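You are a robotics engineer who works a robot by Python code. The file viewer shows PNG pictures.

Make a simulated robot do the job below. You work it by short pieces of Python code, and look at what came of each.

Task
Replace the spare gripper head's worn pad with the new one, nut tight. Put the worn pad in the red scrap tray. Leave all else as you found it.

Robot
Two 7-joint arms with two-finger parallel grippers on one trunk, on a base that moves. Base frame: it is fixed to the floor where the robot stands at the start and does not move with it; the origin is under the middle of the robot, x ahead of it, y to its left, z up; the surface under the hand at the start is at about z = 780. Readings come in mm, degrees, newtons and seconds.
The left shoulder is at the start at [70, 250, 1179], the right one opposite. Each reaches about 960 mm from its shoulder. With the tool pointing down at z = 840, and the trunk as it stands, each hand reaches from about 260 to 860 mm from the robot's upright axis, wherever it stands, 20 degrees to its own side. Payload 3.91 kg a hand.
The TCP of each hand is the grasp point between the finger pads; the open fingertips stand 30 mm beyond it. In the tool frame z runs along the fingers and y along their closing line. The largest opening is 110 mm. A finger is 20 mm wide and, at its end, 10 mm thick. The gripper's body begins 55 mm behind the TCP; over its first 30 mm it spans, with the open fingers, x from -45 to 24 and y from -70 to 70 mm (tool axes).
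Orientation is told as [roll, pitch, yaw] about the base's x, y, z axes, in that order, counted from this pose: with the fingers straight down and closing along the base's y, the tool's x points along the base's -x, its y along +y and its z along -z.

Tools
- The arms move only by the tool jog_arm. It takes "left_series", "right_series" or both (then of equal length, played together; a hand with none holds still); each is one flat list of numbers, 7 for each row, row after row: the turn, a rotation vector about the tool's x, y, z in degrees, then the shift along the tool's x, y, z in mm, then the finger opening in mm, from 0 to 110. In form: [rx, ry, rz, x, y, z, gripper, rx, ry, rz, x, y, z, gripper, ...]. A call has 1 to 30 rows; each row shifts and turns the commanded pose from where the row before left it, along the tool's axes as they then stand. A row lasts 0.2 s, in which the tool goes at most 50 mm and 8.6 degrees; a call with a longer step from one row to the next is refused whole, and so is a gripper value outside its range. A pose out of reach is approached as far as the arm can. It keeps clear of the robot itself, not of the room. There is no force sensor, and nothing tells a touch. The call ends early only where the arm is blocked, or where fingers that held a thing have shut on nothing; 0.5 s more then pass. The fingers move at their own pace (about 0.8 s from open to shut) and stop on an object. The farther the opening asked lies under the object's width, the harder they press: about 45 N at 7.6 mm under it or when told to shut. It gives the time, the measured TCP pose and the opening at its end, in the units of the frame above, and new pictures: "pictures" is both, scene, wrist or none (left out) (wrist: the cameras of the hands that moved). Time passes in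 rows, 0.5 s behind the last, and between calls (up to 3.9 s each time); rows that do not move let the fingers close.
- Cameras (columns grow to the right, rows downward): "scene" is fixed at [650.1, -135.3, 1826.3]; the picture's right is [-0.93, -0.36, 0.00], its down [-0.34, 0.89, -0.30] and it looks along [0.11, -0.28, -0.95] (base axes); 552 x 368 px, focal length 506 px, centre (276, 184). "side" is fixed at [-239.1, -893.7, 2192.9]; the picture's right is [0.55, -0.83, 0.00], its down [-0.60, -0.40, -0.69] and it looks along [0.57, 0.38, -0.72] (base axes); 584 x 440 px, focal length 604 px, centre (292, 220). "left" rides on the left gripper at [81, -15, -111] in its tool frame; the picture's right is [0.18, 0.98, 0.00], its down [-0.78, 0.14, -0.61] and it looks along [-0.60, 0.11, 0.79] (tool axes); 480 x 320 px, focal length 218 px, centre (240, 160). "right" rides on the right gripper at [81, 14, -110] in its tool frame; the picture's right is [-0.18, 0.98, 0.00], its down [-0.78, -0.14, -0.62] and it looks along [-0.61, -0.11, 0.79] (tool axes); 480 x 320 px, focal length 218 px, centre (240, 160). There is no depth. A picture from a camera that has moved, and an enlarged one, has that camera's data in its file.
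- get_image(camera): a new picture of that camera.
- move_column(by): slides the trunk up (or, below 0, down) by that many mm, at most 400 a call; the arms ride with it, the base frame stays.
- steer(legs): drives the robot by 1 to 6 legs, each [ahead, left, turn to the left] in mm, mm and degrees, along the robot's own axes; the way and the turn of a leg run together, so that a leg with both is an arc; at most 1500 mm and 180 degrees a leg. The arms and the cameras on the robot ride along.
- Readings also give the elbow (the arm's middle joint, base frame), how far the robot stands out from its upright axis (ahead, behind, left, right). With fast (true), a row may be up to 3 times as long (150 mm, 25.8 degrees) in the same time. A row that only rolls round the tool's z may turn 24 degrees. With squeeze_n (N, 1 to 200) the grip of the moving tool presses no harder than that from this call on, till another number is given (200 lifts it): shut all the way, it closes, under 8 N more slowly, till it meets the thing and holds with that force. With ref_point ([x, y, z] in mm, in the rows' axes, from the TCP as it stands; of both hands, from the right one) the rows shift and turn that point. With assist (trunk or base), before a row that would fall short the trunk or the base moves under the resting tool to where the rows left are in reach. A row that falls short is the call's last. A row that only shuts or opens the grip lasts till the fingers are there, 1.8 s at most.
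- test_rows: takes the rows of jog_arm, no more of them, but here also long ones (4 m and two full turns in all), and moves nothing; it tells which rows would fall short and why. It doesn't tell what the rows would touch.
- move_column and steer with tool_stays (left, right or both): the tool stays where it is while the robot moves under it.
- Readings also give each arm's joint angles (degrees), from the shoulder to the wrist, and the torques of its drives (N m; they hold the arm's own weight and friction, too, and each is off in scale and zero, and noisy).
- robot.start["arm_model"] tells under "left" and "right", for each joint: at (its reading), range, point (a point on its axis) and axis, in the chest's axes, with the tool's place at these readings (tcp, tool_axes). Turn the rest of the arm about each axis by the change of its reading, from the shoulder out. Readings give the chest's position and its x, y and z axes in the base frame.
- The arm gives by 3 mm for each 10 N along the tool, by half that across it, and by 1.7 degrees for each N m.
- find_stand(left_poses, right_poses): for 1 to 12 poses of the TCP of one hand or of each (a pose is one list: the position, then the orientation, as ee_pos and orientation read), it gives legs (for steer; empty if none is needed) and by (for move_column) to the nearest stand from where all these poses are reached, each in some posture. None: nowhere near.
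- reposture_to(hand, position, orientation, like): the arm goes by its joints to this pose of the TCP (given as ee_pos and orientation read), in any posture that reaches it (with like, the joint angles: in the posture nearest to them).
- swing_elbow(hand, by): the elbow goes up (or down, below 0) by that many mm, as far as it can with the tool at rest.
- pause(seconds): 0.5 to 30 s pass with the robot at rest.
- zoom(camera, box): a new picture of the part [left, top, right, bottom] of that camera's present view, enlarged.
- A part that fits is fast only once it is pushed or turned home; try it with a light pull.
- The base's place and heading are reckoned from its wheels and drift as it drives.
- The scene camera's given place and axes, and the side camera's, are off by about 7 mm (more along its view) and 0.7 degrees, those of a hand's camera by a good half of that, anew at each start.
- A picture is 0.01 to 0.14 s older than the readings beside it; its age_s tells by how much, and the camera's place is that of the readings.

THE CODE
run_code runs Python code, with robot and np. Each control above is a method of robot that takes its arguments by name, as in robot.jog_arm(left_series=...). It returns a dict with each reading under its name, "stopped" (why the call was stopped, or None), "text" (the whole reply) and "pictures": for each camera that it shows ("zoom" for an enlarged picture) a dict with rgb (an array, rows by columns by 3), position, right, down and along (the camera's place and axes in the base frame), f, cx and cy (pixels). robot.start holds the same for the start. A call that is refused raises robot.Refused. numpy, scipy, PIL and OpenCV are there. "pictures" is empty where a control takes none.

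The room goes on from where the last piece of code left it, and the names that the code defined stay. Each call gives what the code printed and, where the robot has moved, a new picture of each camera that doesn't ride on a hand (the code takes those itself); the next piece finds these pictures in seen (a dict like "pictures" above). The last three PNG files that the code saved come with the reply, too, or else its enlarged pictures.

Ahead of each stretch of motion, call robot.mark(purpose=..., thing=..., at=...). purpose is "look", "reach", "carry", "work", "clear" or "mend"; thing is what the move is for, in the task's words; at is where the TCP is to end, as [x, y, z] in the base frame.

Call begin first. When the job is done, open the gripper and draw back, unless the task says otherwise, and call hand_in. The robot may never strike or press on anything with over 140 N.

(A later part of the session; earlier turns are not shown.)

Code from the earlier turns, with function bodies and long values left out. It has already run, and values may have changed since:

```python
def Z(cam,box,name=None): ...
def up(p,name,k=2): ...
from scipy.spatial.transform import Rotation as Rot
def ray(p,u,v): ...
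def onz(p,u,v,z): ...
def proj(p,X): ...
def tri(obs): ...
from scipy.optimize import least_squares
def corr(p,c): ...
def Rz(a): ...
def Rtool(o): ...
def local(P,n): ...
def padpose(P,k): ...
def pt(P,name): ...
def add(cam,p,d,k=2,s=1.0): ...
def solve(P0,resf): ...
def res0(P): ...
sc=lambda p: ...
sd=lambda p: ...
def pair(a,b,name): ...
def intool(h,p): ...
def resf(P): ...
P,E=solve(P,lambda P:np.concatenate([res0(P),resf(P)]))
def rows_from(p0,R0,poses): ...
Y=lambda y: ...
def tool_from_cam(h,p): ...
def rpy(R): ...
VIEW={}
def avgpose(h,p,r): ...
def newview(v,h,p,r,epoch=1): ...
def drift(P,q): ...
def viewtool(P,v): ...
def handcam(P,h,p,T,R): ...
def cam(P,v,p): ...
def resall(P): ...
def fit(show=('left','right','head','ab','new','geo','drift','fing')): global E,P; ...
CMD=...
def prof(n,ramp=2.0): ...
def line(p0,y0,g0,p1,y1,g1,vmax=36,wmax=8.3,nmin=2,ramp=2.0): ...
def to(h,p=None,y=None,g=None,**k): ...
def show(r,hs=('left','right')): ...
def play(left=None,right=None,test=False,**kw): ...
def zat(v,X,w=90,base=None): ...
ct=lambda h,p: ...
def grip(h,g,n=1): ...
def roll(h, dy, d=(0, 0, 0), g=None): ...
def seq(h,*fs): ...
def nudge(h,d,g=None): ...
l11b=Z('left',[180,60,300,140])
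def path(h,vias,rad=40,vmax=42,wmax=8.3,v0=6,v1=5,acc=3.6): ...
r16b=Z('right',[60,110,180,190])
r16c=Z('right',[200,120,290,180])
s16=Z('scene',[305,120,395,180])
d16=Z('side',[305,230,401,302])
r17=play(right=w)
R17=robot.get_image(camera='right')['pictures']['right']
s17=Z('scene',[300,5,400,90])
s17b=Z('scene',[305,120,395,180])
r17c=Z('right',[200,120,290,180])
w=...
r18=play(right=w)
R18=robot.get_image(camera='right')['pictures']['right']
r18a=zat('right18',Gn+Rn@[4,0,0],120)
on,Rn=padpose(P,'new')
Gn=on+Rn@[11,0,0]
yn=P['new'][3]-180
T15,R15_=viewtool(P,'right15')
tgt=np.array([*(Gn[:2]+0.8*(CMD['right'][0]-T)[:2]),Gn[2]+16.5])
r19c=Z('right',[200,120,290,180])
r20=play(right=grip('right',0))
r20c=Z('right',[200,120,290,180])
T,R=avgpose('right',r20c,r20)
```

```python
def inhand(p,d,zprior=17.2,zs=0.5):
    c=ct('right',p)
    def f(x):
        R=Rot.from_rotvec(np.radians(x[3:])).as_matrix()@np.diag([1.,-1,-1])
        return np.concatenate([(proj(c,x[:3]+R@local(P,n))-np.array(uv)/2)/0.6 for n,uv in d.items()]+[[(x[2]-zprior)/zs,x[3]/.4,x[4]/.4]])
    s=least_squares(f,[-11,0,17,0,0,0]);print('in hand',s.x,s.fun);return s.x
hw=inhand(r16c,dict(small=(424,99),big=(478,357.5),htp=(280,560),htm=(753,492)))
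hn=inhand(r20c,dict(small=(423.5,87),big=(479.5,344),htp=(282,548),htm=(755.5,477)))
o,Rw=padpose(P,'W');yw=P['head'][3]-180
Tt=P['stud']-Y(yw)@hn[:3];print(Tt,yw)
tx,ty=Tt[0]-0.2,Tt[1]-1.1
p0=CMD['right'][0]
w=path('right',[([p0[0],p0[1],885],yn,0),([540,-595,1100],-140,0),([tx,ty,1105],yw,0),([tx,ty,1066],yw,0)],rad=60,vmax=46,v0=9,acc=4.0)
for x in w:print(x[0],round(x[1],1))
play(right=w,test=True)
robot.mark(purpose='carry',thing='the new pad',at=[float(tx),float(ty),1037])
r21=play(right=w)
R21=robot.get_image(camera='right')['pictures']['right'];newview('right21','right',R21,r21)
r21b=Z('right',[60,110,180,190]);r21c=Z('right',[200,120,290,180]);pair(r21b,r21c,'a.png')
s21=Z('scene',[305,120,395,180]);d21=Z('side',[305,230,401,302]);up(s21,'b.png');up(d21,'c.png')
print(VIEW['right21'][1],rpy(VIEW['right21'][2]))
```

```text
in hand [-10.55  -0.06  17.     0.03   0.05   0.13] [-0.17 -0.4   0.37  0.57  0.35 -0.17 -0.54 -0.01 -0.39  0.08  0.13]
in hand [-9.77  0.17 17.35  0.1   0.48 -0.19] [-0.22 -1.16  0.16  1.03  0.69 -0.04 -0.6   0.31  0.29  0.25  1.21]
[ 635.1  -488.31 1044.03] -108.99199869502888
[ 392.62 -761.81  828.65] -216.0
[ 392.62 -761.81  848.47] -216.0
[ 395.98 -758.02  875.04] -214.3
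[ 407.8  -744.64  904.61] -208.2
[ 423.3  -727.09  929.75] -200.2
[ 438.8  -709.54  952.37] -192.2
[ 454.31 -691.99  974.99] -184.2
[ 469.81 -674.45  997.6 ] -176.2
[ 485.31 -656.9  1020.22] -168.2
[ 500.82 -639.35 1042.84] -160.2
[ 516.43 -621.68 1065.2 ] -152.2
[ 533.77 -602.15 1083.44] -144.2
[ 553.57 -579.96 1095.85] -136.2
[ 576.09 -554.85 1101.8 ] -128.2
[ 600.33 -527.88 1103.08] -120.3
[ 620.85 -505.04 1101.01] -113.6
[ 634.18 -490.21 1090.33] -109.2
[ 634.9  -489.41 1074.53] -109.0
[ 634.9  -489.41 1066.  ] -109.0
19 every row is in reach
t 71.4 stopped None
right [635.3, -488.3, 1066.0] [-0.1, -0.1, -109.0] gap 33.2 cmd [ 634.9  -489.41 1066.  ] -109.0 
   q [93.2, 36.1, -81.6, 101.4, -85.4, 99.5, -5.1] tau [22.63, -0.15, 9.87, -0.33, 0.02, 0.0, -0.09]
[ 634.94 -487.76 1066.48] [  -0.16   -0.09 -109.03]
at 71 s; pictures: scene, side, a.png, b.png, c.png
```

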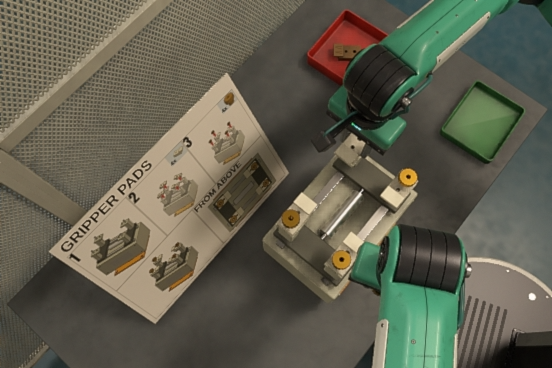

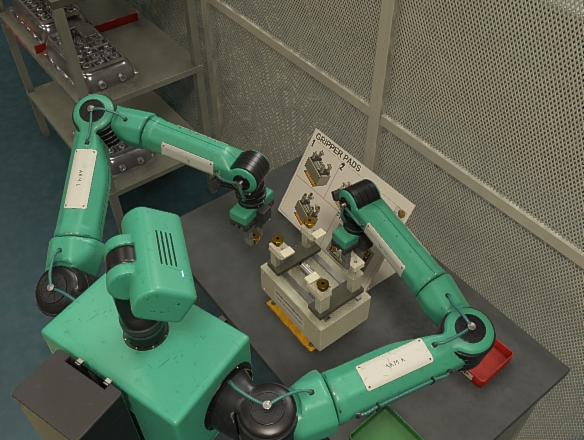

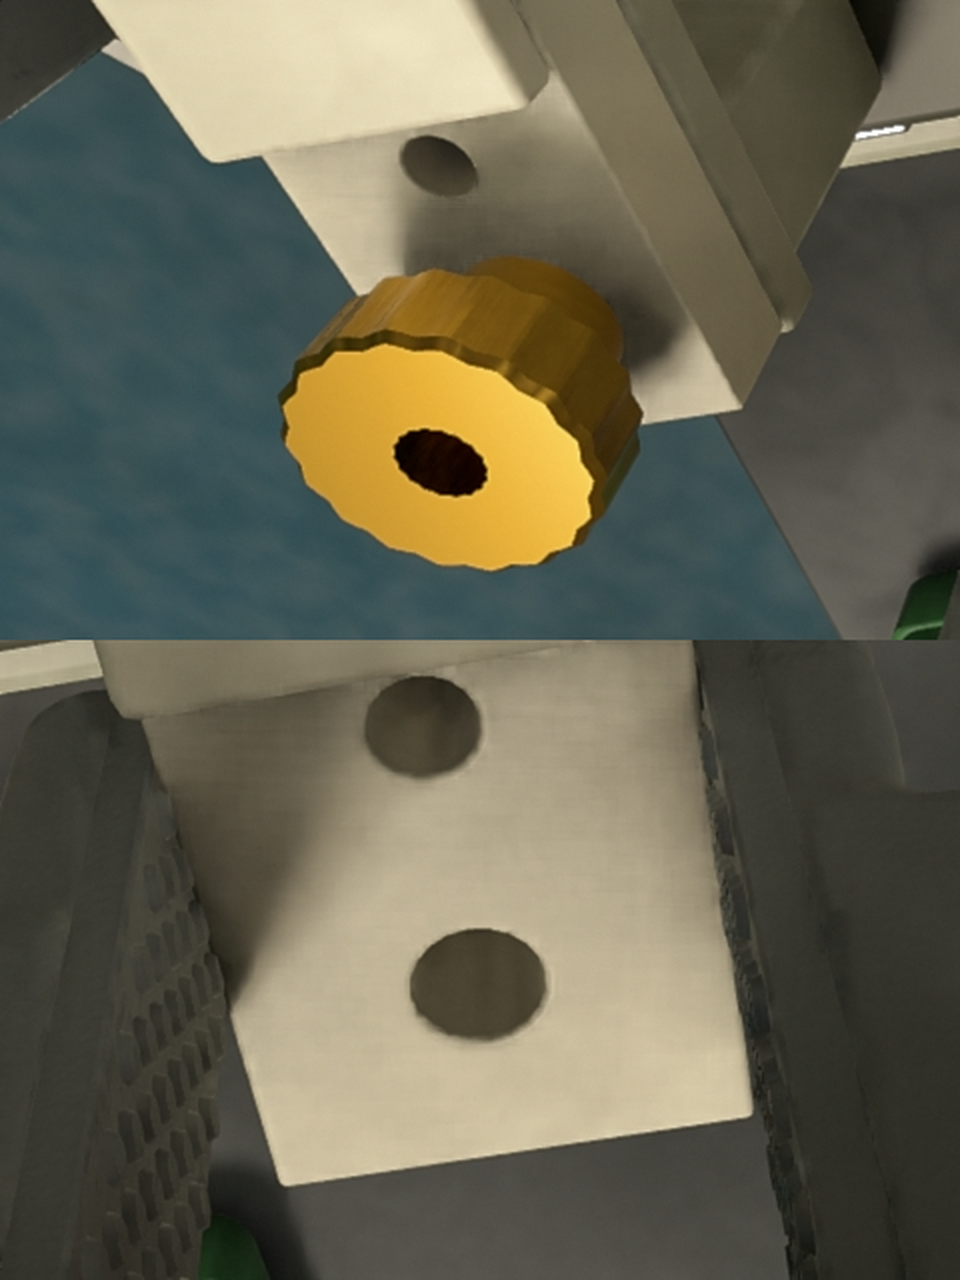

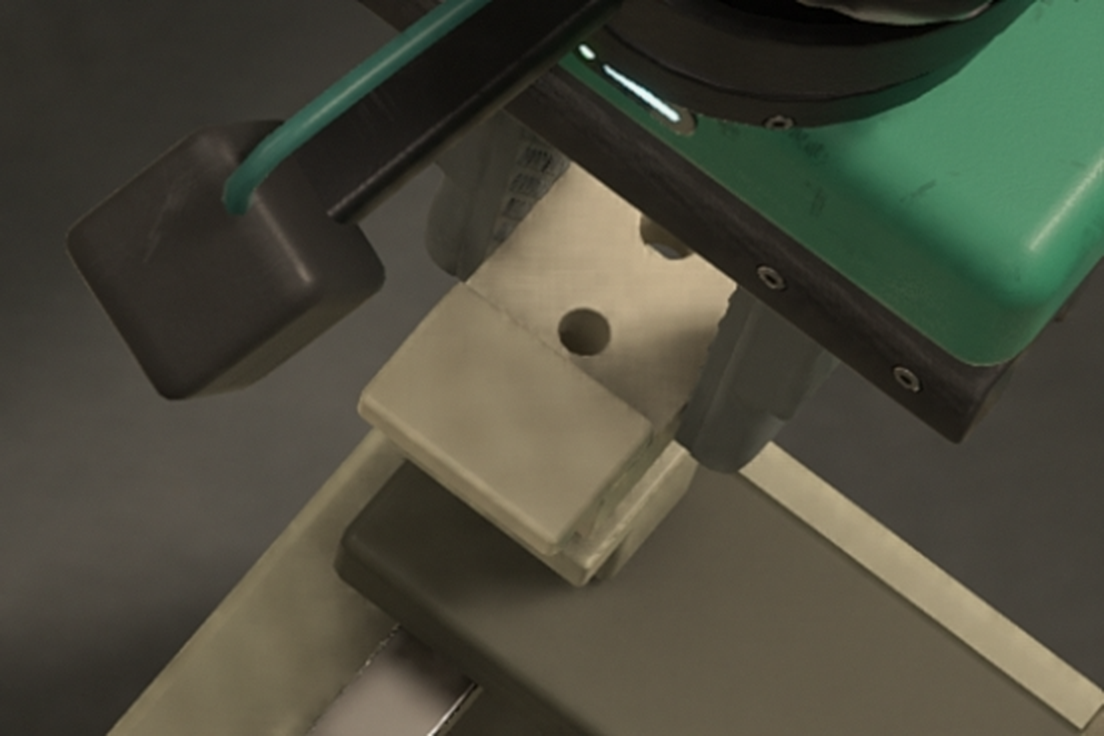

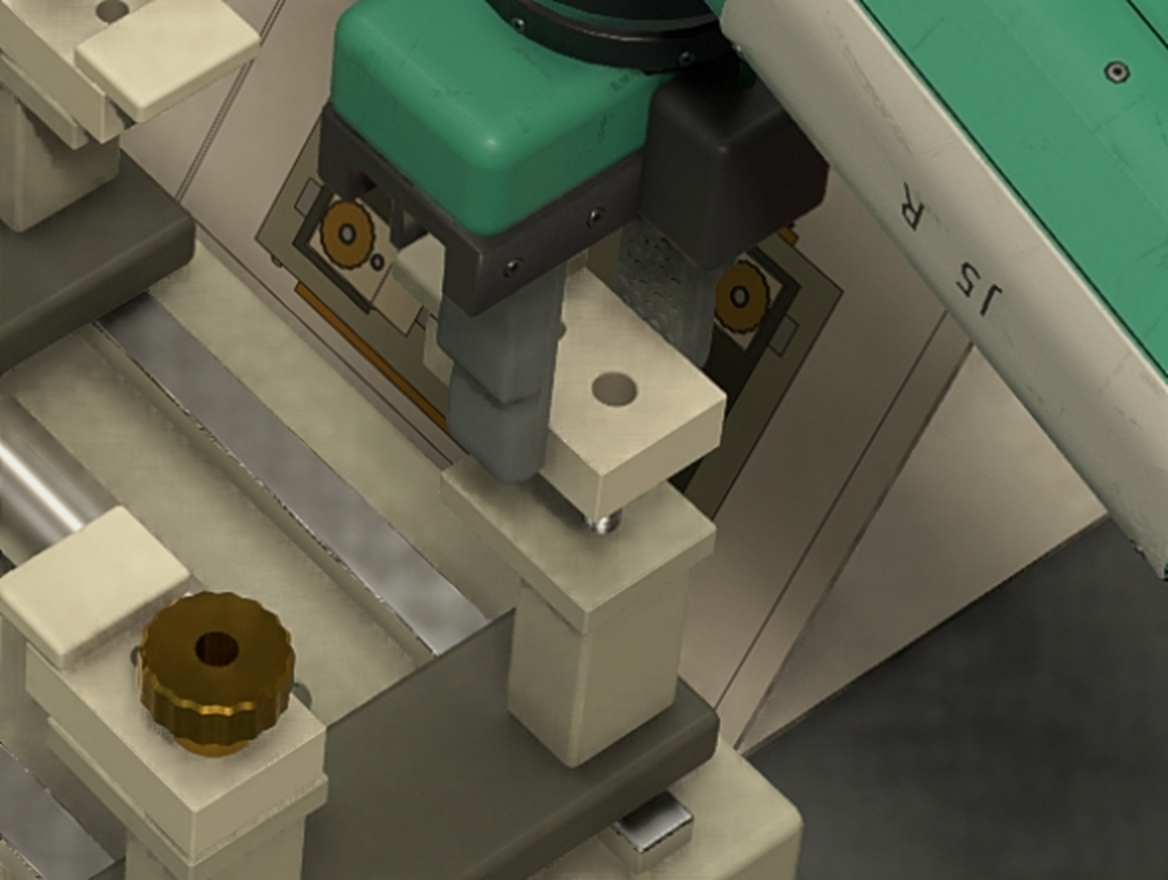

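```python
add('right21',r21b,{'N.nut':(441,462),'N.small':(439,166),'N.htm':(743,408),'N.hbm':(781,329)})
fit(('head','stud'))
hn=inhand(r21c,dict(small=(423,86.5),big=(478,344),htp=(281,547),htm=(754,477)))
T,R=viewtool(P,'right21');print(T,rpy(R),'hole-stud',T+R@hn[:3]-P['stud'])
T,R=viewtool(P,'right16');print('worn lifted',T+R@hw[:3]-P['stud'])
def padfit(obs):
    def f(x): return np.concatenate([proj(cam(P,c,p),x[:3]+Rz(x[3])@local(P,n))-np.array(uv)/2 for c,p,d in obs for n,uv in d.items()])
    s=least_squares(f,P['head']+[0,0,20,0]);print('pad rel. to original',s.x-P['head'],s.fun);return s.x
padfit([('scene',s21,dict(small=(584.5,332))),('side',d21,dict(big=(614,389),htp=(601,475),htm=(726,394),hbp=(597,521),hbm=(721,441)))])
padfit([('scene',s16,dict(small=(580,308))),('side',d16,dict(big=(618,349),htp=(604,434),htm=(729,354),hbp=(599,481),hbm=(725,401)))])
```

```text
head [ 632.2  -497.67 1019.73   71.01] +- [0.22 0.26 0.58 0.07]
stud [ 632.16 -497.61 1026.6 ] +- [0.24 0.28 0.6 ]
scene NL.small [-1.31  1.61]
scene NL.htp [ 1.17 -1.71]
scene NL.htm [ 1.73 -1.08]
right1 W.htm [ 1.93 -0.5 ]
in hand [-9.81  0.09 17.47  0.06  0.5  -0.09] [-0.34 -1.02  0.5   0.72  0.39  0.11 -0.52  0.35  0.55  0.14  1.25]
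[ 634.49 -487.77 1066.68] [  -0.16   -0.09 -109.03] hole-stud [-0.84  0.53 22.61]
worn lifted [ 0.62  0.93 31.08]
pad rel. to original [-1.45 -0.11 28.06  0.51] [ 0.02  0.07  0.25 -0.39  0.47 -0.42  0.32 -0.19 -0.43  0.59 -0.51  0.39]
pad rel. to original [ 0.34  1.12 38.09  0.49] [-0.11 -0.23 -0.31 -0.54  0.37 -0.12  0.48 -0.33 -0.04  0.64 -0.87  0.5 ]
at 71 s; pictures: none, as the robot has not moved
```

```python
p0=CMD['right'][0]
w=[(p0+d,yw,0) for d in([1.2,-0.1,-2],[1.2,-0.1,-5],[1.2,-0.1,-9],[1.2,-0.1,-13],[1.2,-0.1,-16])]
r22=play(right=w)
r22b=Z('right',[45,120,165,200]);r22c=Z('right',[200,120,290,180]);pair(r22b,r22c,'a.png')
s22=Z('scene',[305,120,395,180]);d22=Z('side',[305,230,401,302]);up(s22,'b.png');up(d22,'c.png')
T,R=avgpose('right',r22c,r22);print(T,rpy(R))
```

```text
t 72.7 stopped None
right [635.2, -489.2, 1049.8] [-0.2, -0.1, -109.1] gap 33.2 cmd [ 636.1  -489.51 1050.  ] -109.0 
   q [91.8, 36.1, -82.3, 101.5, -86.8, 98.3, -5.3] tau [22.73, 0.08, 10.09, -0.07, -0.04, 0.01, -0.15]
[ 636.03 -488.7  1049.7 ] [  -0.22   -0.1  -109.01]
at 73 s; pictures: scene, side, a.png, b.png, c.png
```

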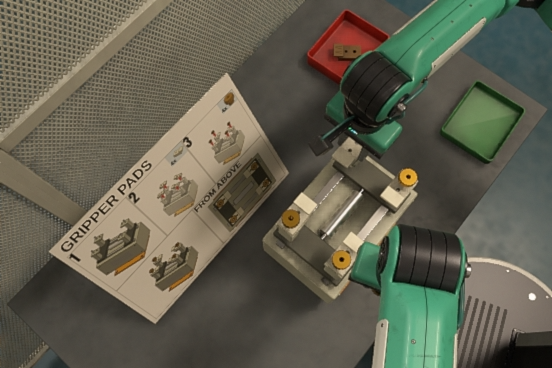

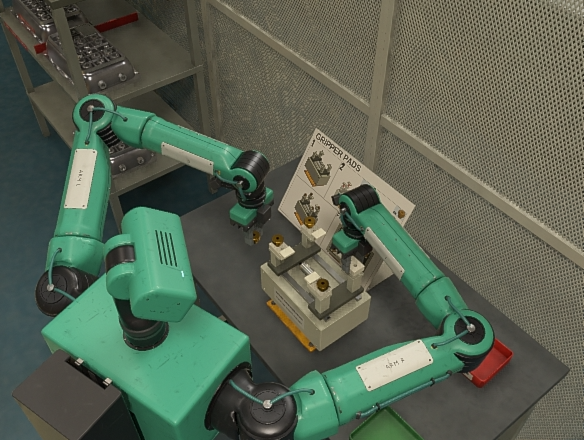

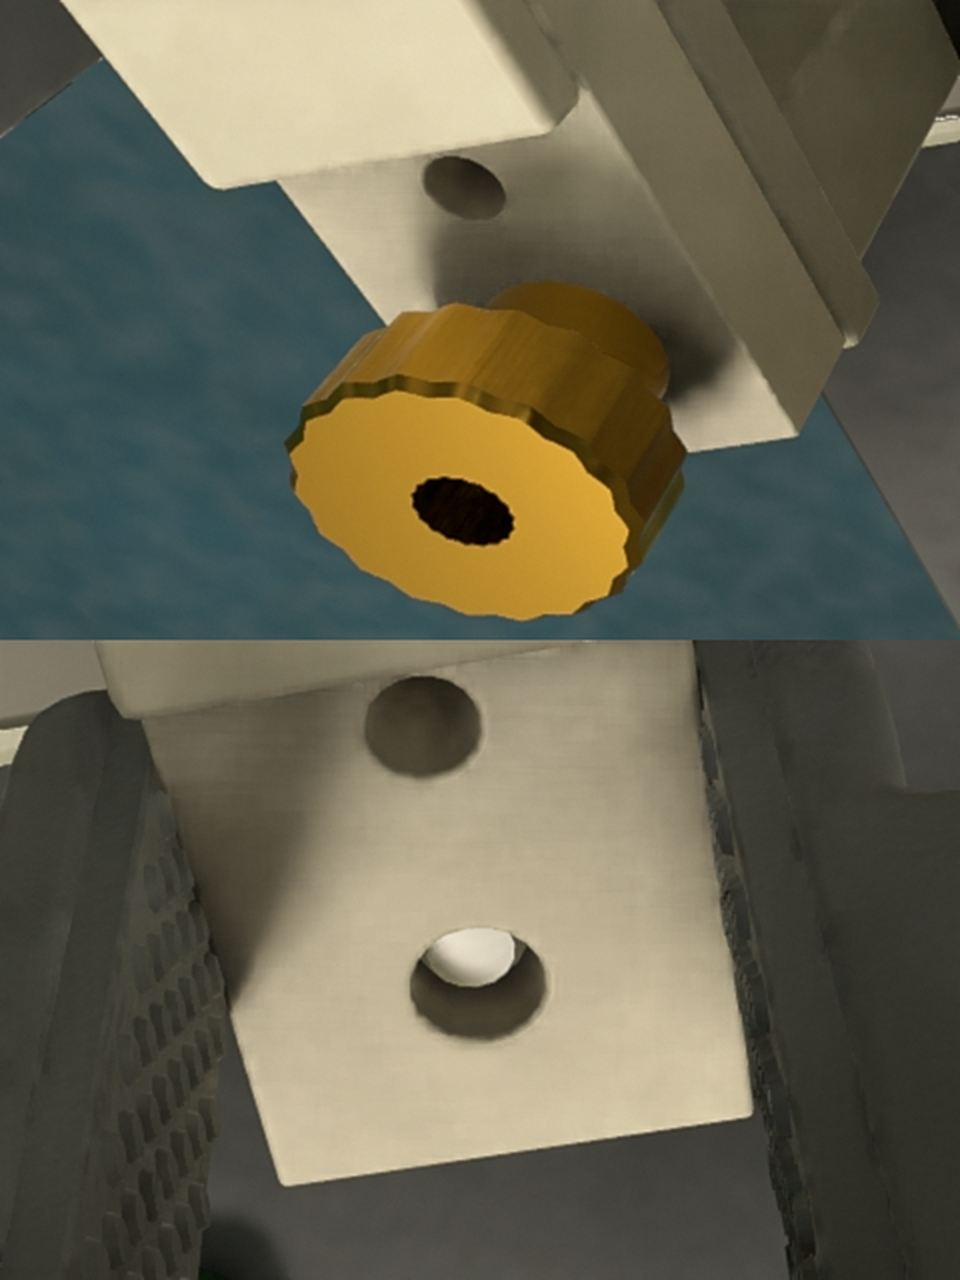

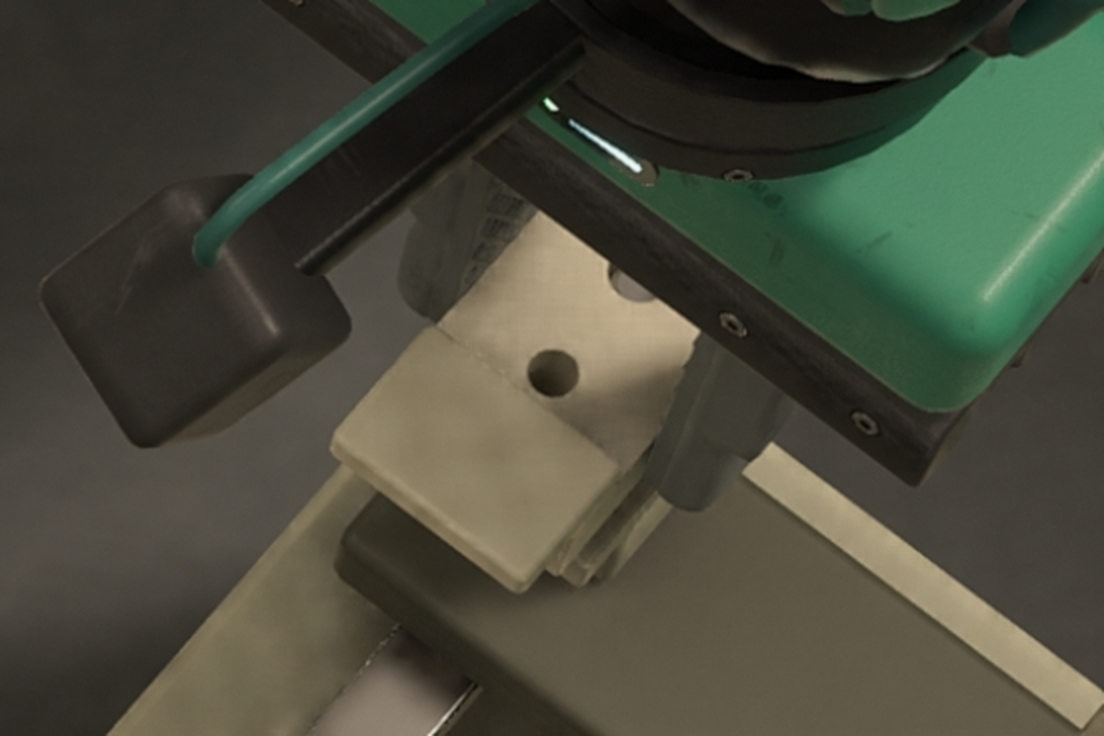

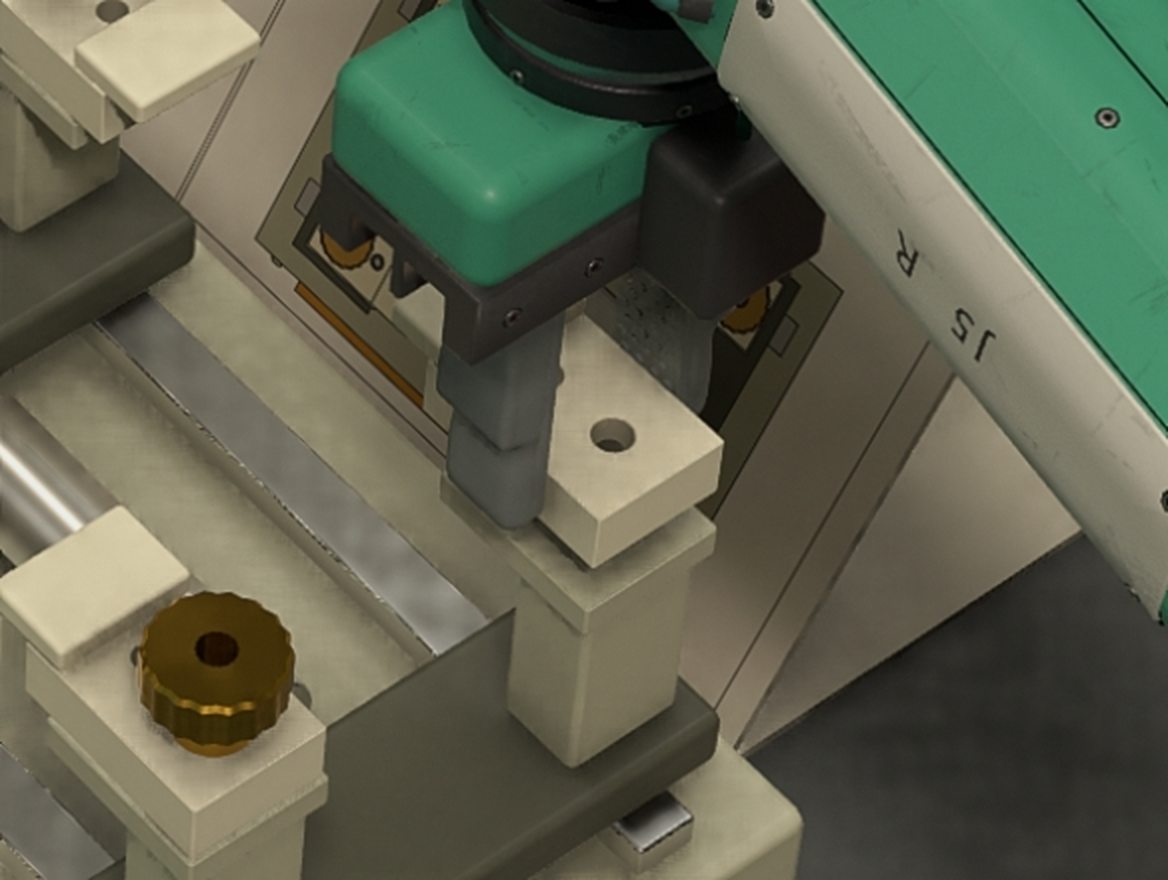

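```python
p0=CMD['right'][0]
w=[(p0+d,yw,0) for d in([-0.2,0.2,-3],[-0.3,0.3,-6.5],[-0.3,0.3,-10],[-0.3,0.3,-13],[-0.3,0.3,-16])]
r23=play(right=w)
r23b=Z('right',[30,130,150,210]);r23c=Z('right',[200,120,290,180]);pair(r23b,r23c,'a.png')
s23=Z('scene',[320,120,410,180]);d23=Z('side',[305,230,401,302]);up(s23,'b.png');up(d23,'c.png')
T,R=avgpose('right',r23c,r23);print(T,rpy(R))
```

```text
t 73.9 stopped None
right [635.4, -488.1, 1038.3] [0.2, -0.2, -109.1] gap 33.2 cmd [ 635.8  -489.21 1034.  ] -109.0 
   q [90.8, 36.3, -82.8, 101.9, -88.1, 97.4, -5.1] tau [18.07, -1.76, 6.61, -0.2, 0.31, -0.13, -0.17]
[ 636.02 -487.72 1038.31] [   0.17   -0.12 -109.03]
at 74 s; pictures: scene, side, a.png, b.png, c.png
```

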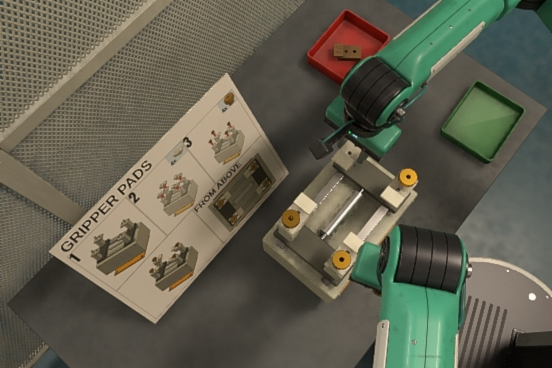

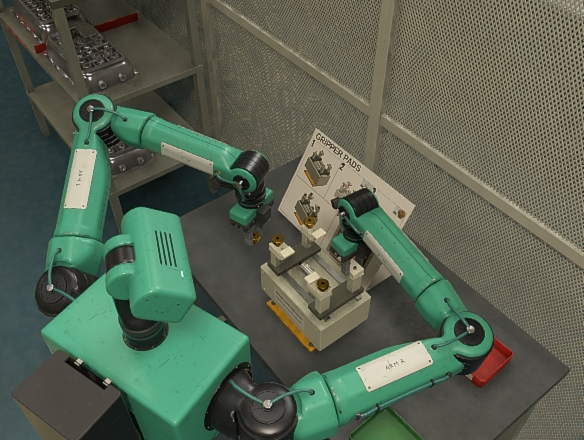

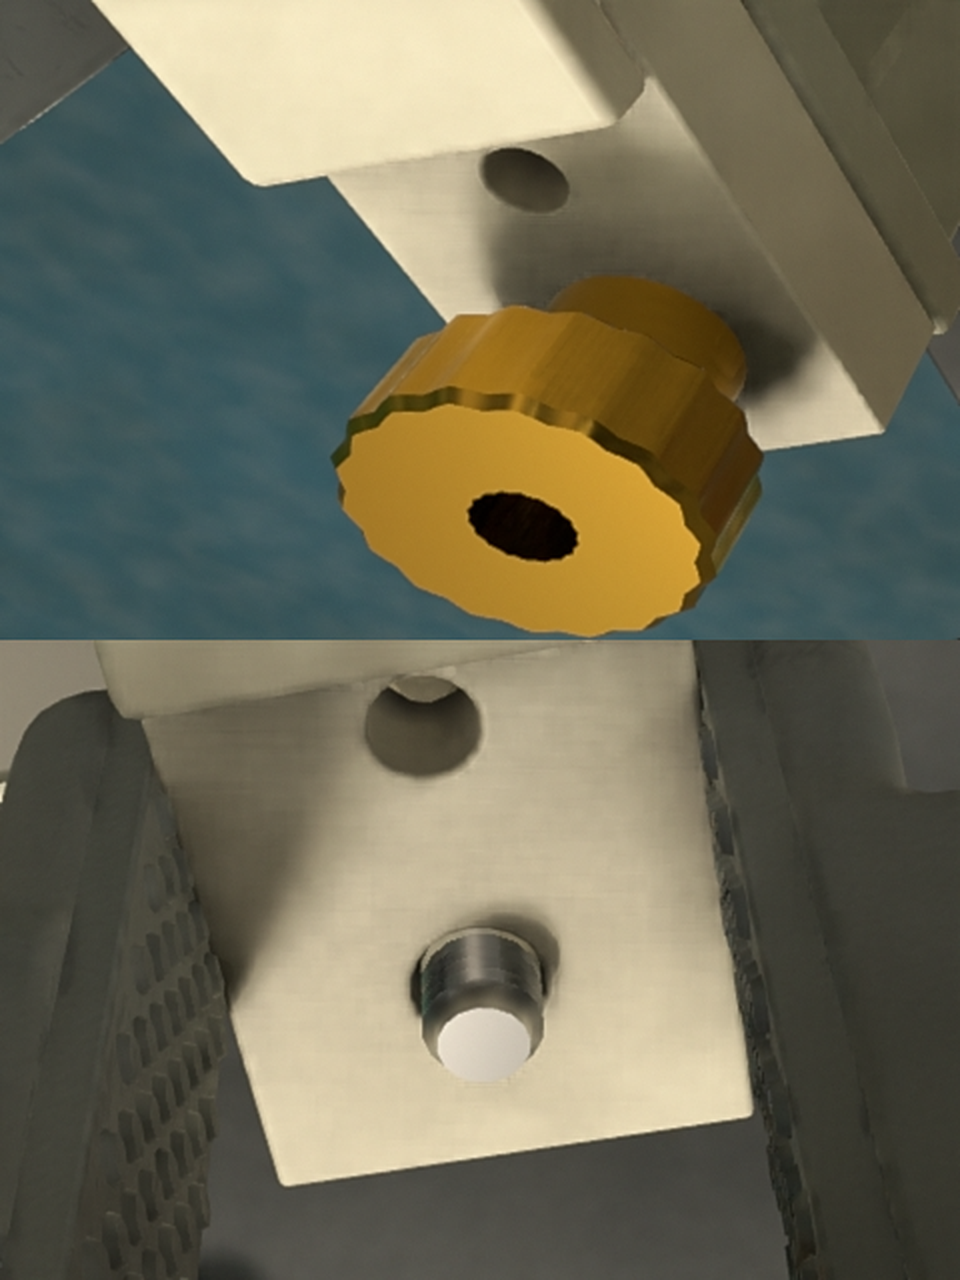

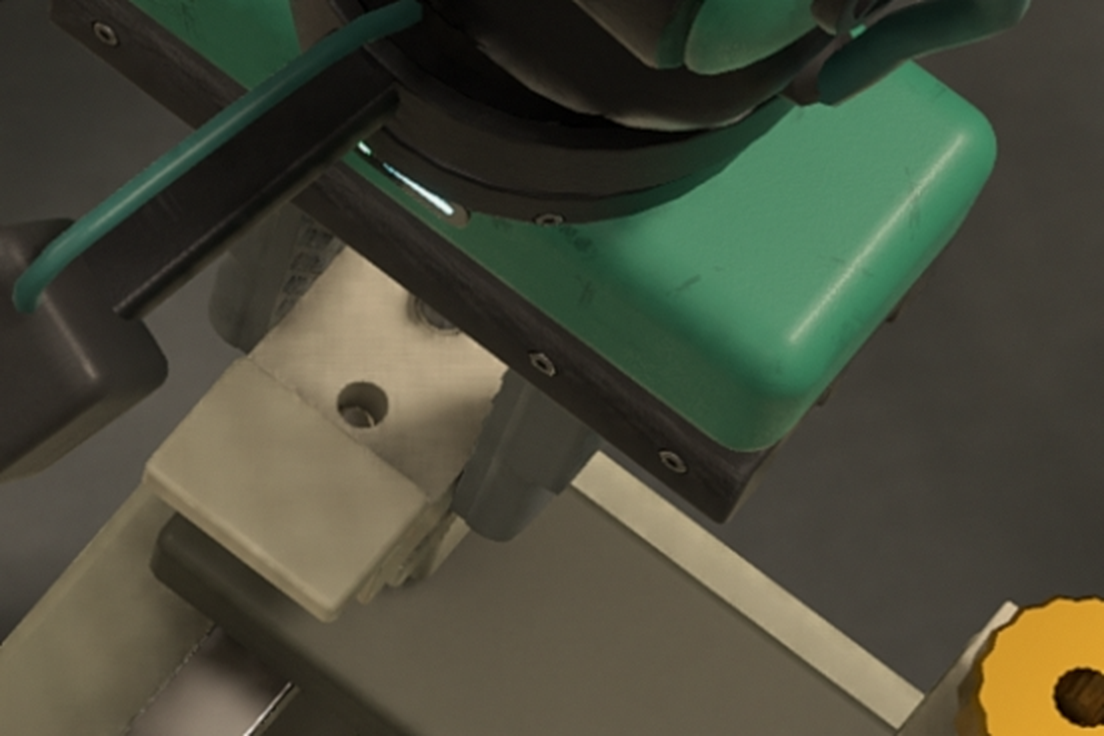

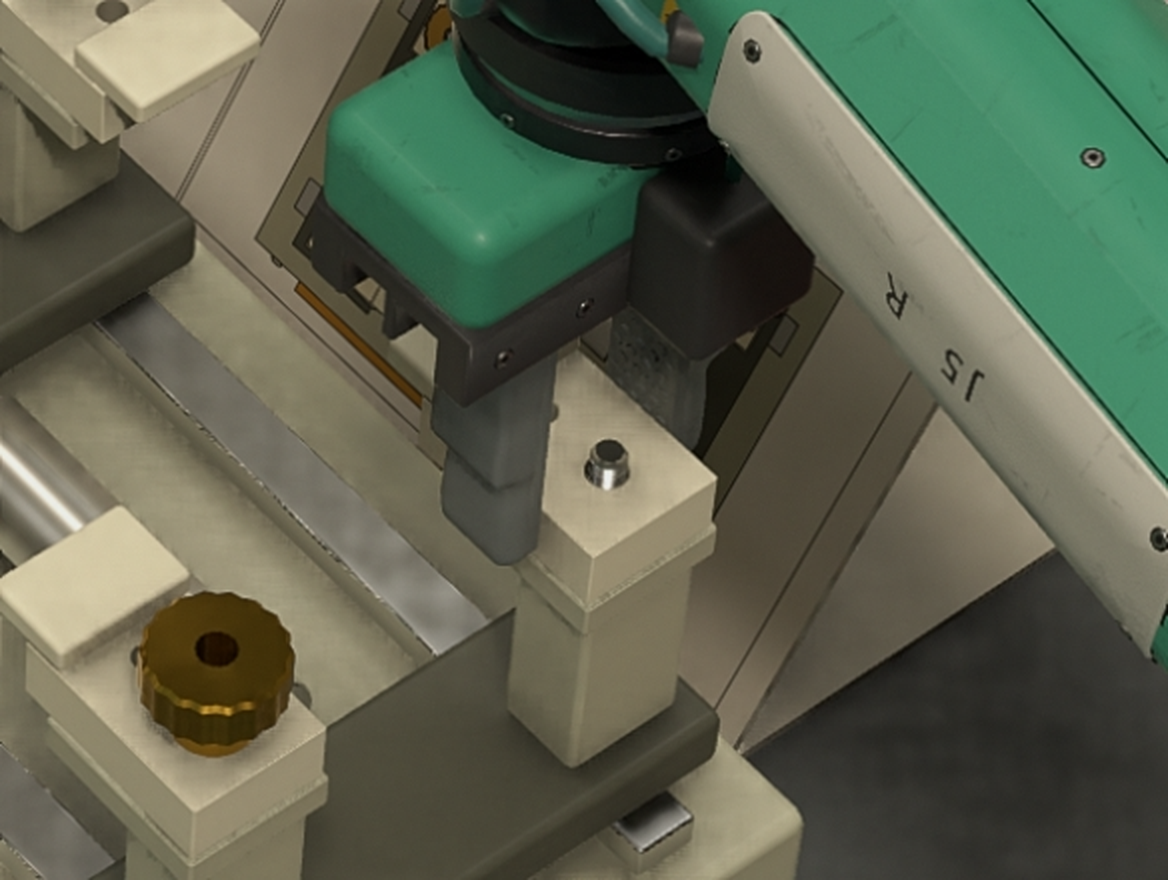

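```python
robot.mark(purpose='clear',thing='the new pad',at=[462,-750,1150])
p0=CMD['right'][0]
w=seq('right',lambda:nudge('right',(0,0,2.5),54),lambda:grip('right',54),lambda:path('right',[([p0[0],p0[1],1105],yw,54),([462,-750,1150],0,54)],rad=40,v0=9,acc=4))
play(right=w,test=True)
r24=play(right=w)
R24=robot.get_image(camera='right')['pictures']['right'];newview('right24','right',R24,r24)
r24a=Z('right',[390,135,480,195]);l24a=Z('left',[180,100,300,180]);pair(r24a,l24a,'a.png')
s24=Z('scene',[320,120,410,180]);d24=Z('side',[305,230,401,302]);up(s24,'b.png');up(d24,'c.png')
```

```text
19 every row is in reach
t 78.3 stopped None
right [461.4, -750.2, 1149.6] [0.1, -0.1, -0.2] gap 54.0 cmd [ 462. -750. 1150.] 0.0 
   q [97.9, 80.2, -69.1, 123.5, -72.2, 112.5, -132.8] tau [10.25, -2.34, 7.72, -2.41, 0.09, 0.18, -0.07]
at 78 s; pictures: scene, side, a.png, b.png, c.png
```

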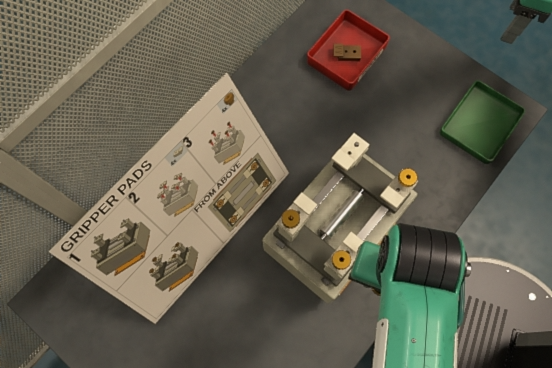

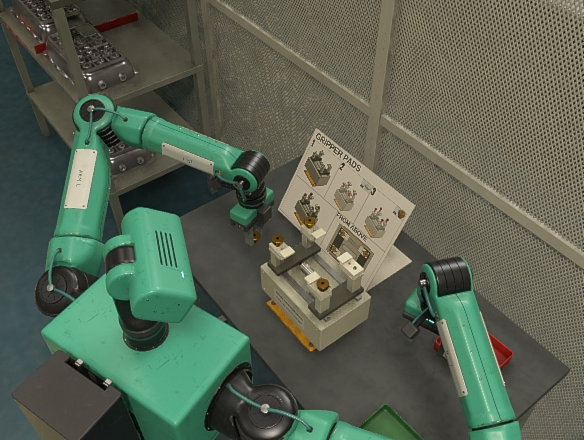

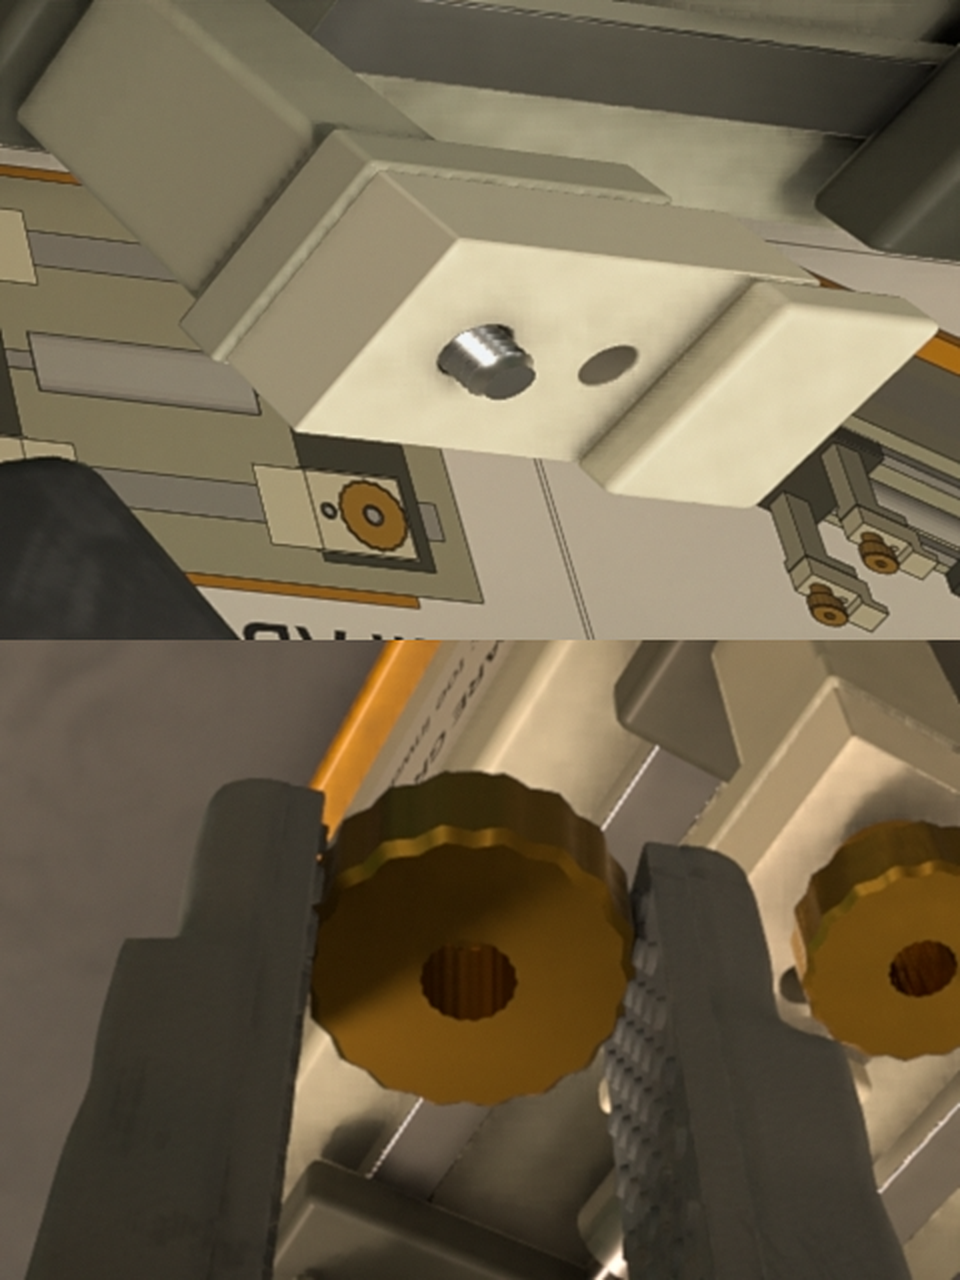

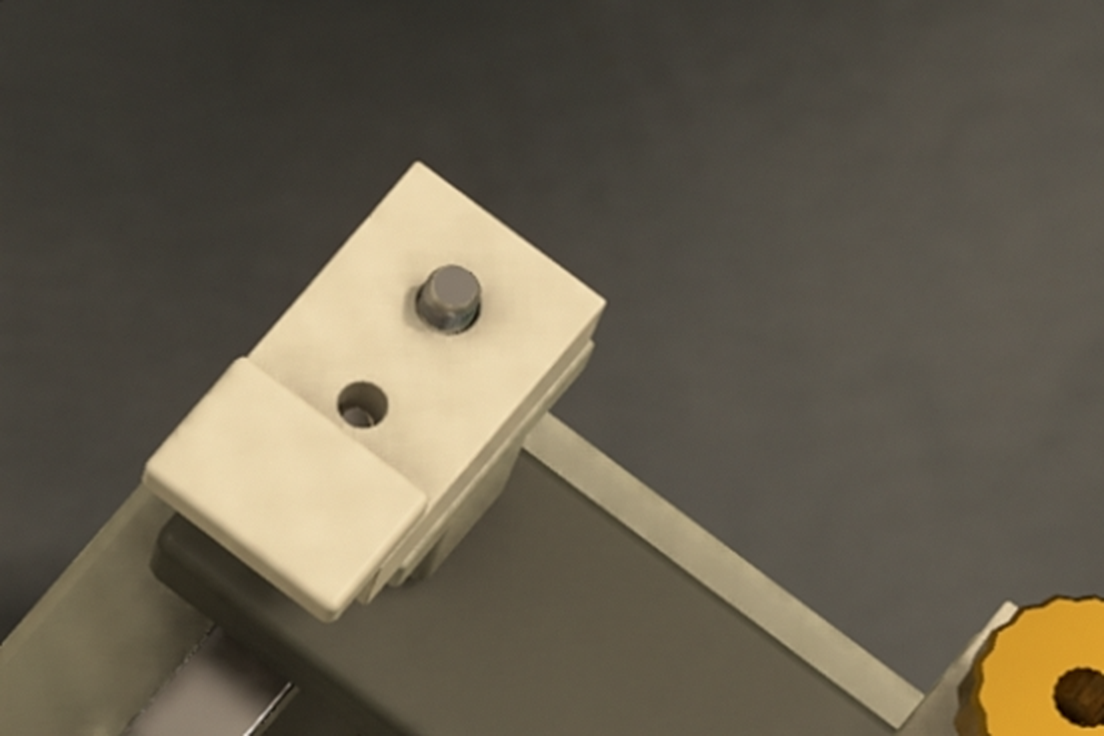

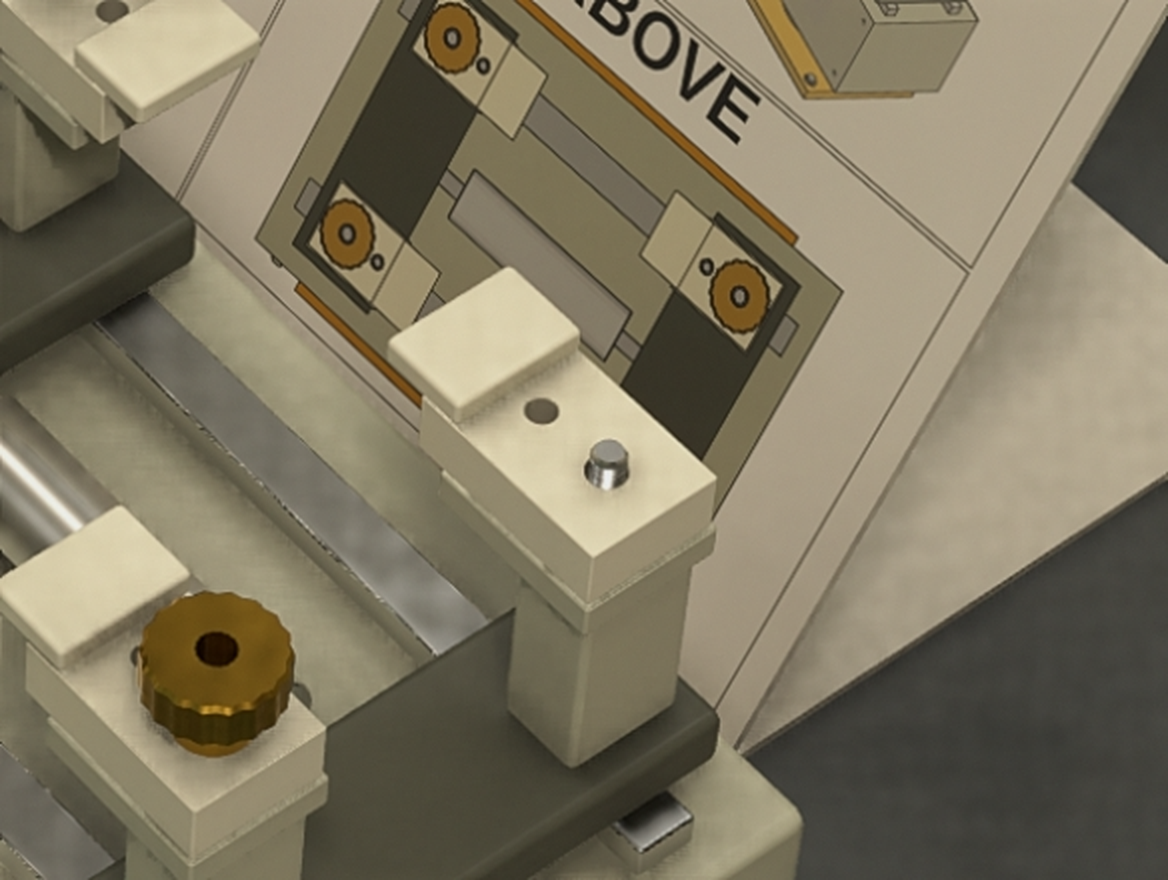

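```python
add('right24',r24a,{'stud':(510,382),'W.small':(608,365),'W.htp':(458,238),'W.htm':(294,431)})
w=path('left',[([633.0,-498.8,1108],270,0),([633.0,-498.8,1071],270,0)],rad=40,v0=9,acc=3.8)
play(left=w,test=True)
robot.mark(purpose='carry',thing='the nut',at=[632.5,-498,1065])
r25=play(left=w)
l25a=Z('left',[180,100,300,180]);r25a=Z('right',[390,135,480,195]);pair(l25a,r25a,'a.png')
l25b=Z('left',[180,60,300,140]);pair(l11b,l25b,'b.png')
d25=Z('side',[305,230,401,302]);up(d25,'c.png')
T,R=avgpose('left',l25a,r25);print(T,rpy(R))
```

```text
11 every row is in reach
t 80.9 stopped None
left [631.6, -499.0, 1072.5] [0.0, 0.1, -90.2] gap 28.5 cmd [ 633.  -498.8 1071. ] 270.0 
   q [109.3, -5.0, -102.7, 71.9, -67.3, 82.9, 163.3] tau [26.04, 6.47, 7.57, -5.77, 0.06, -0.11, -0.06]
[ 631.86 -498.36 1071.77] [  0.04   0.08 -90.18]
at 81 s; pictures: scene, side, a.png, b.png, c.png
```

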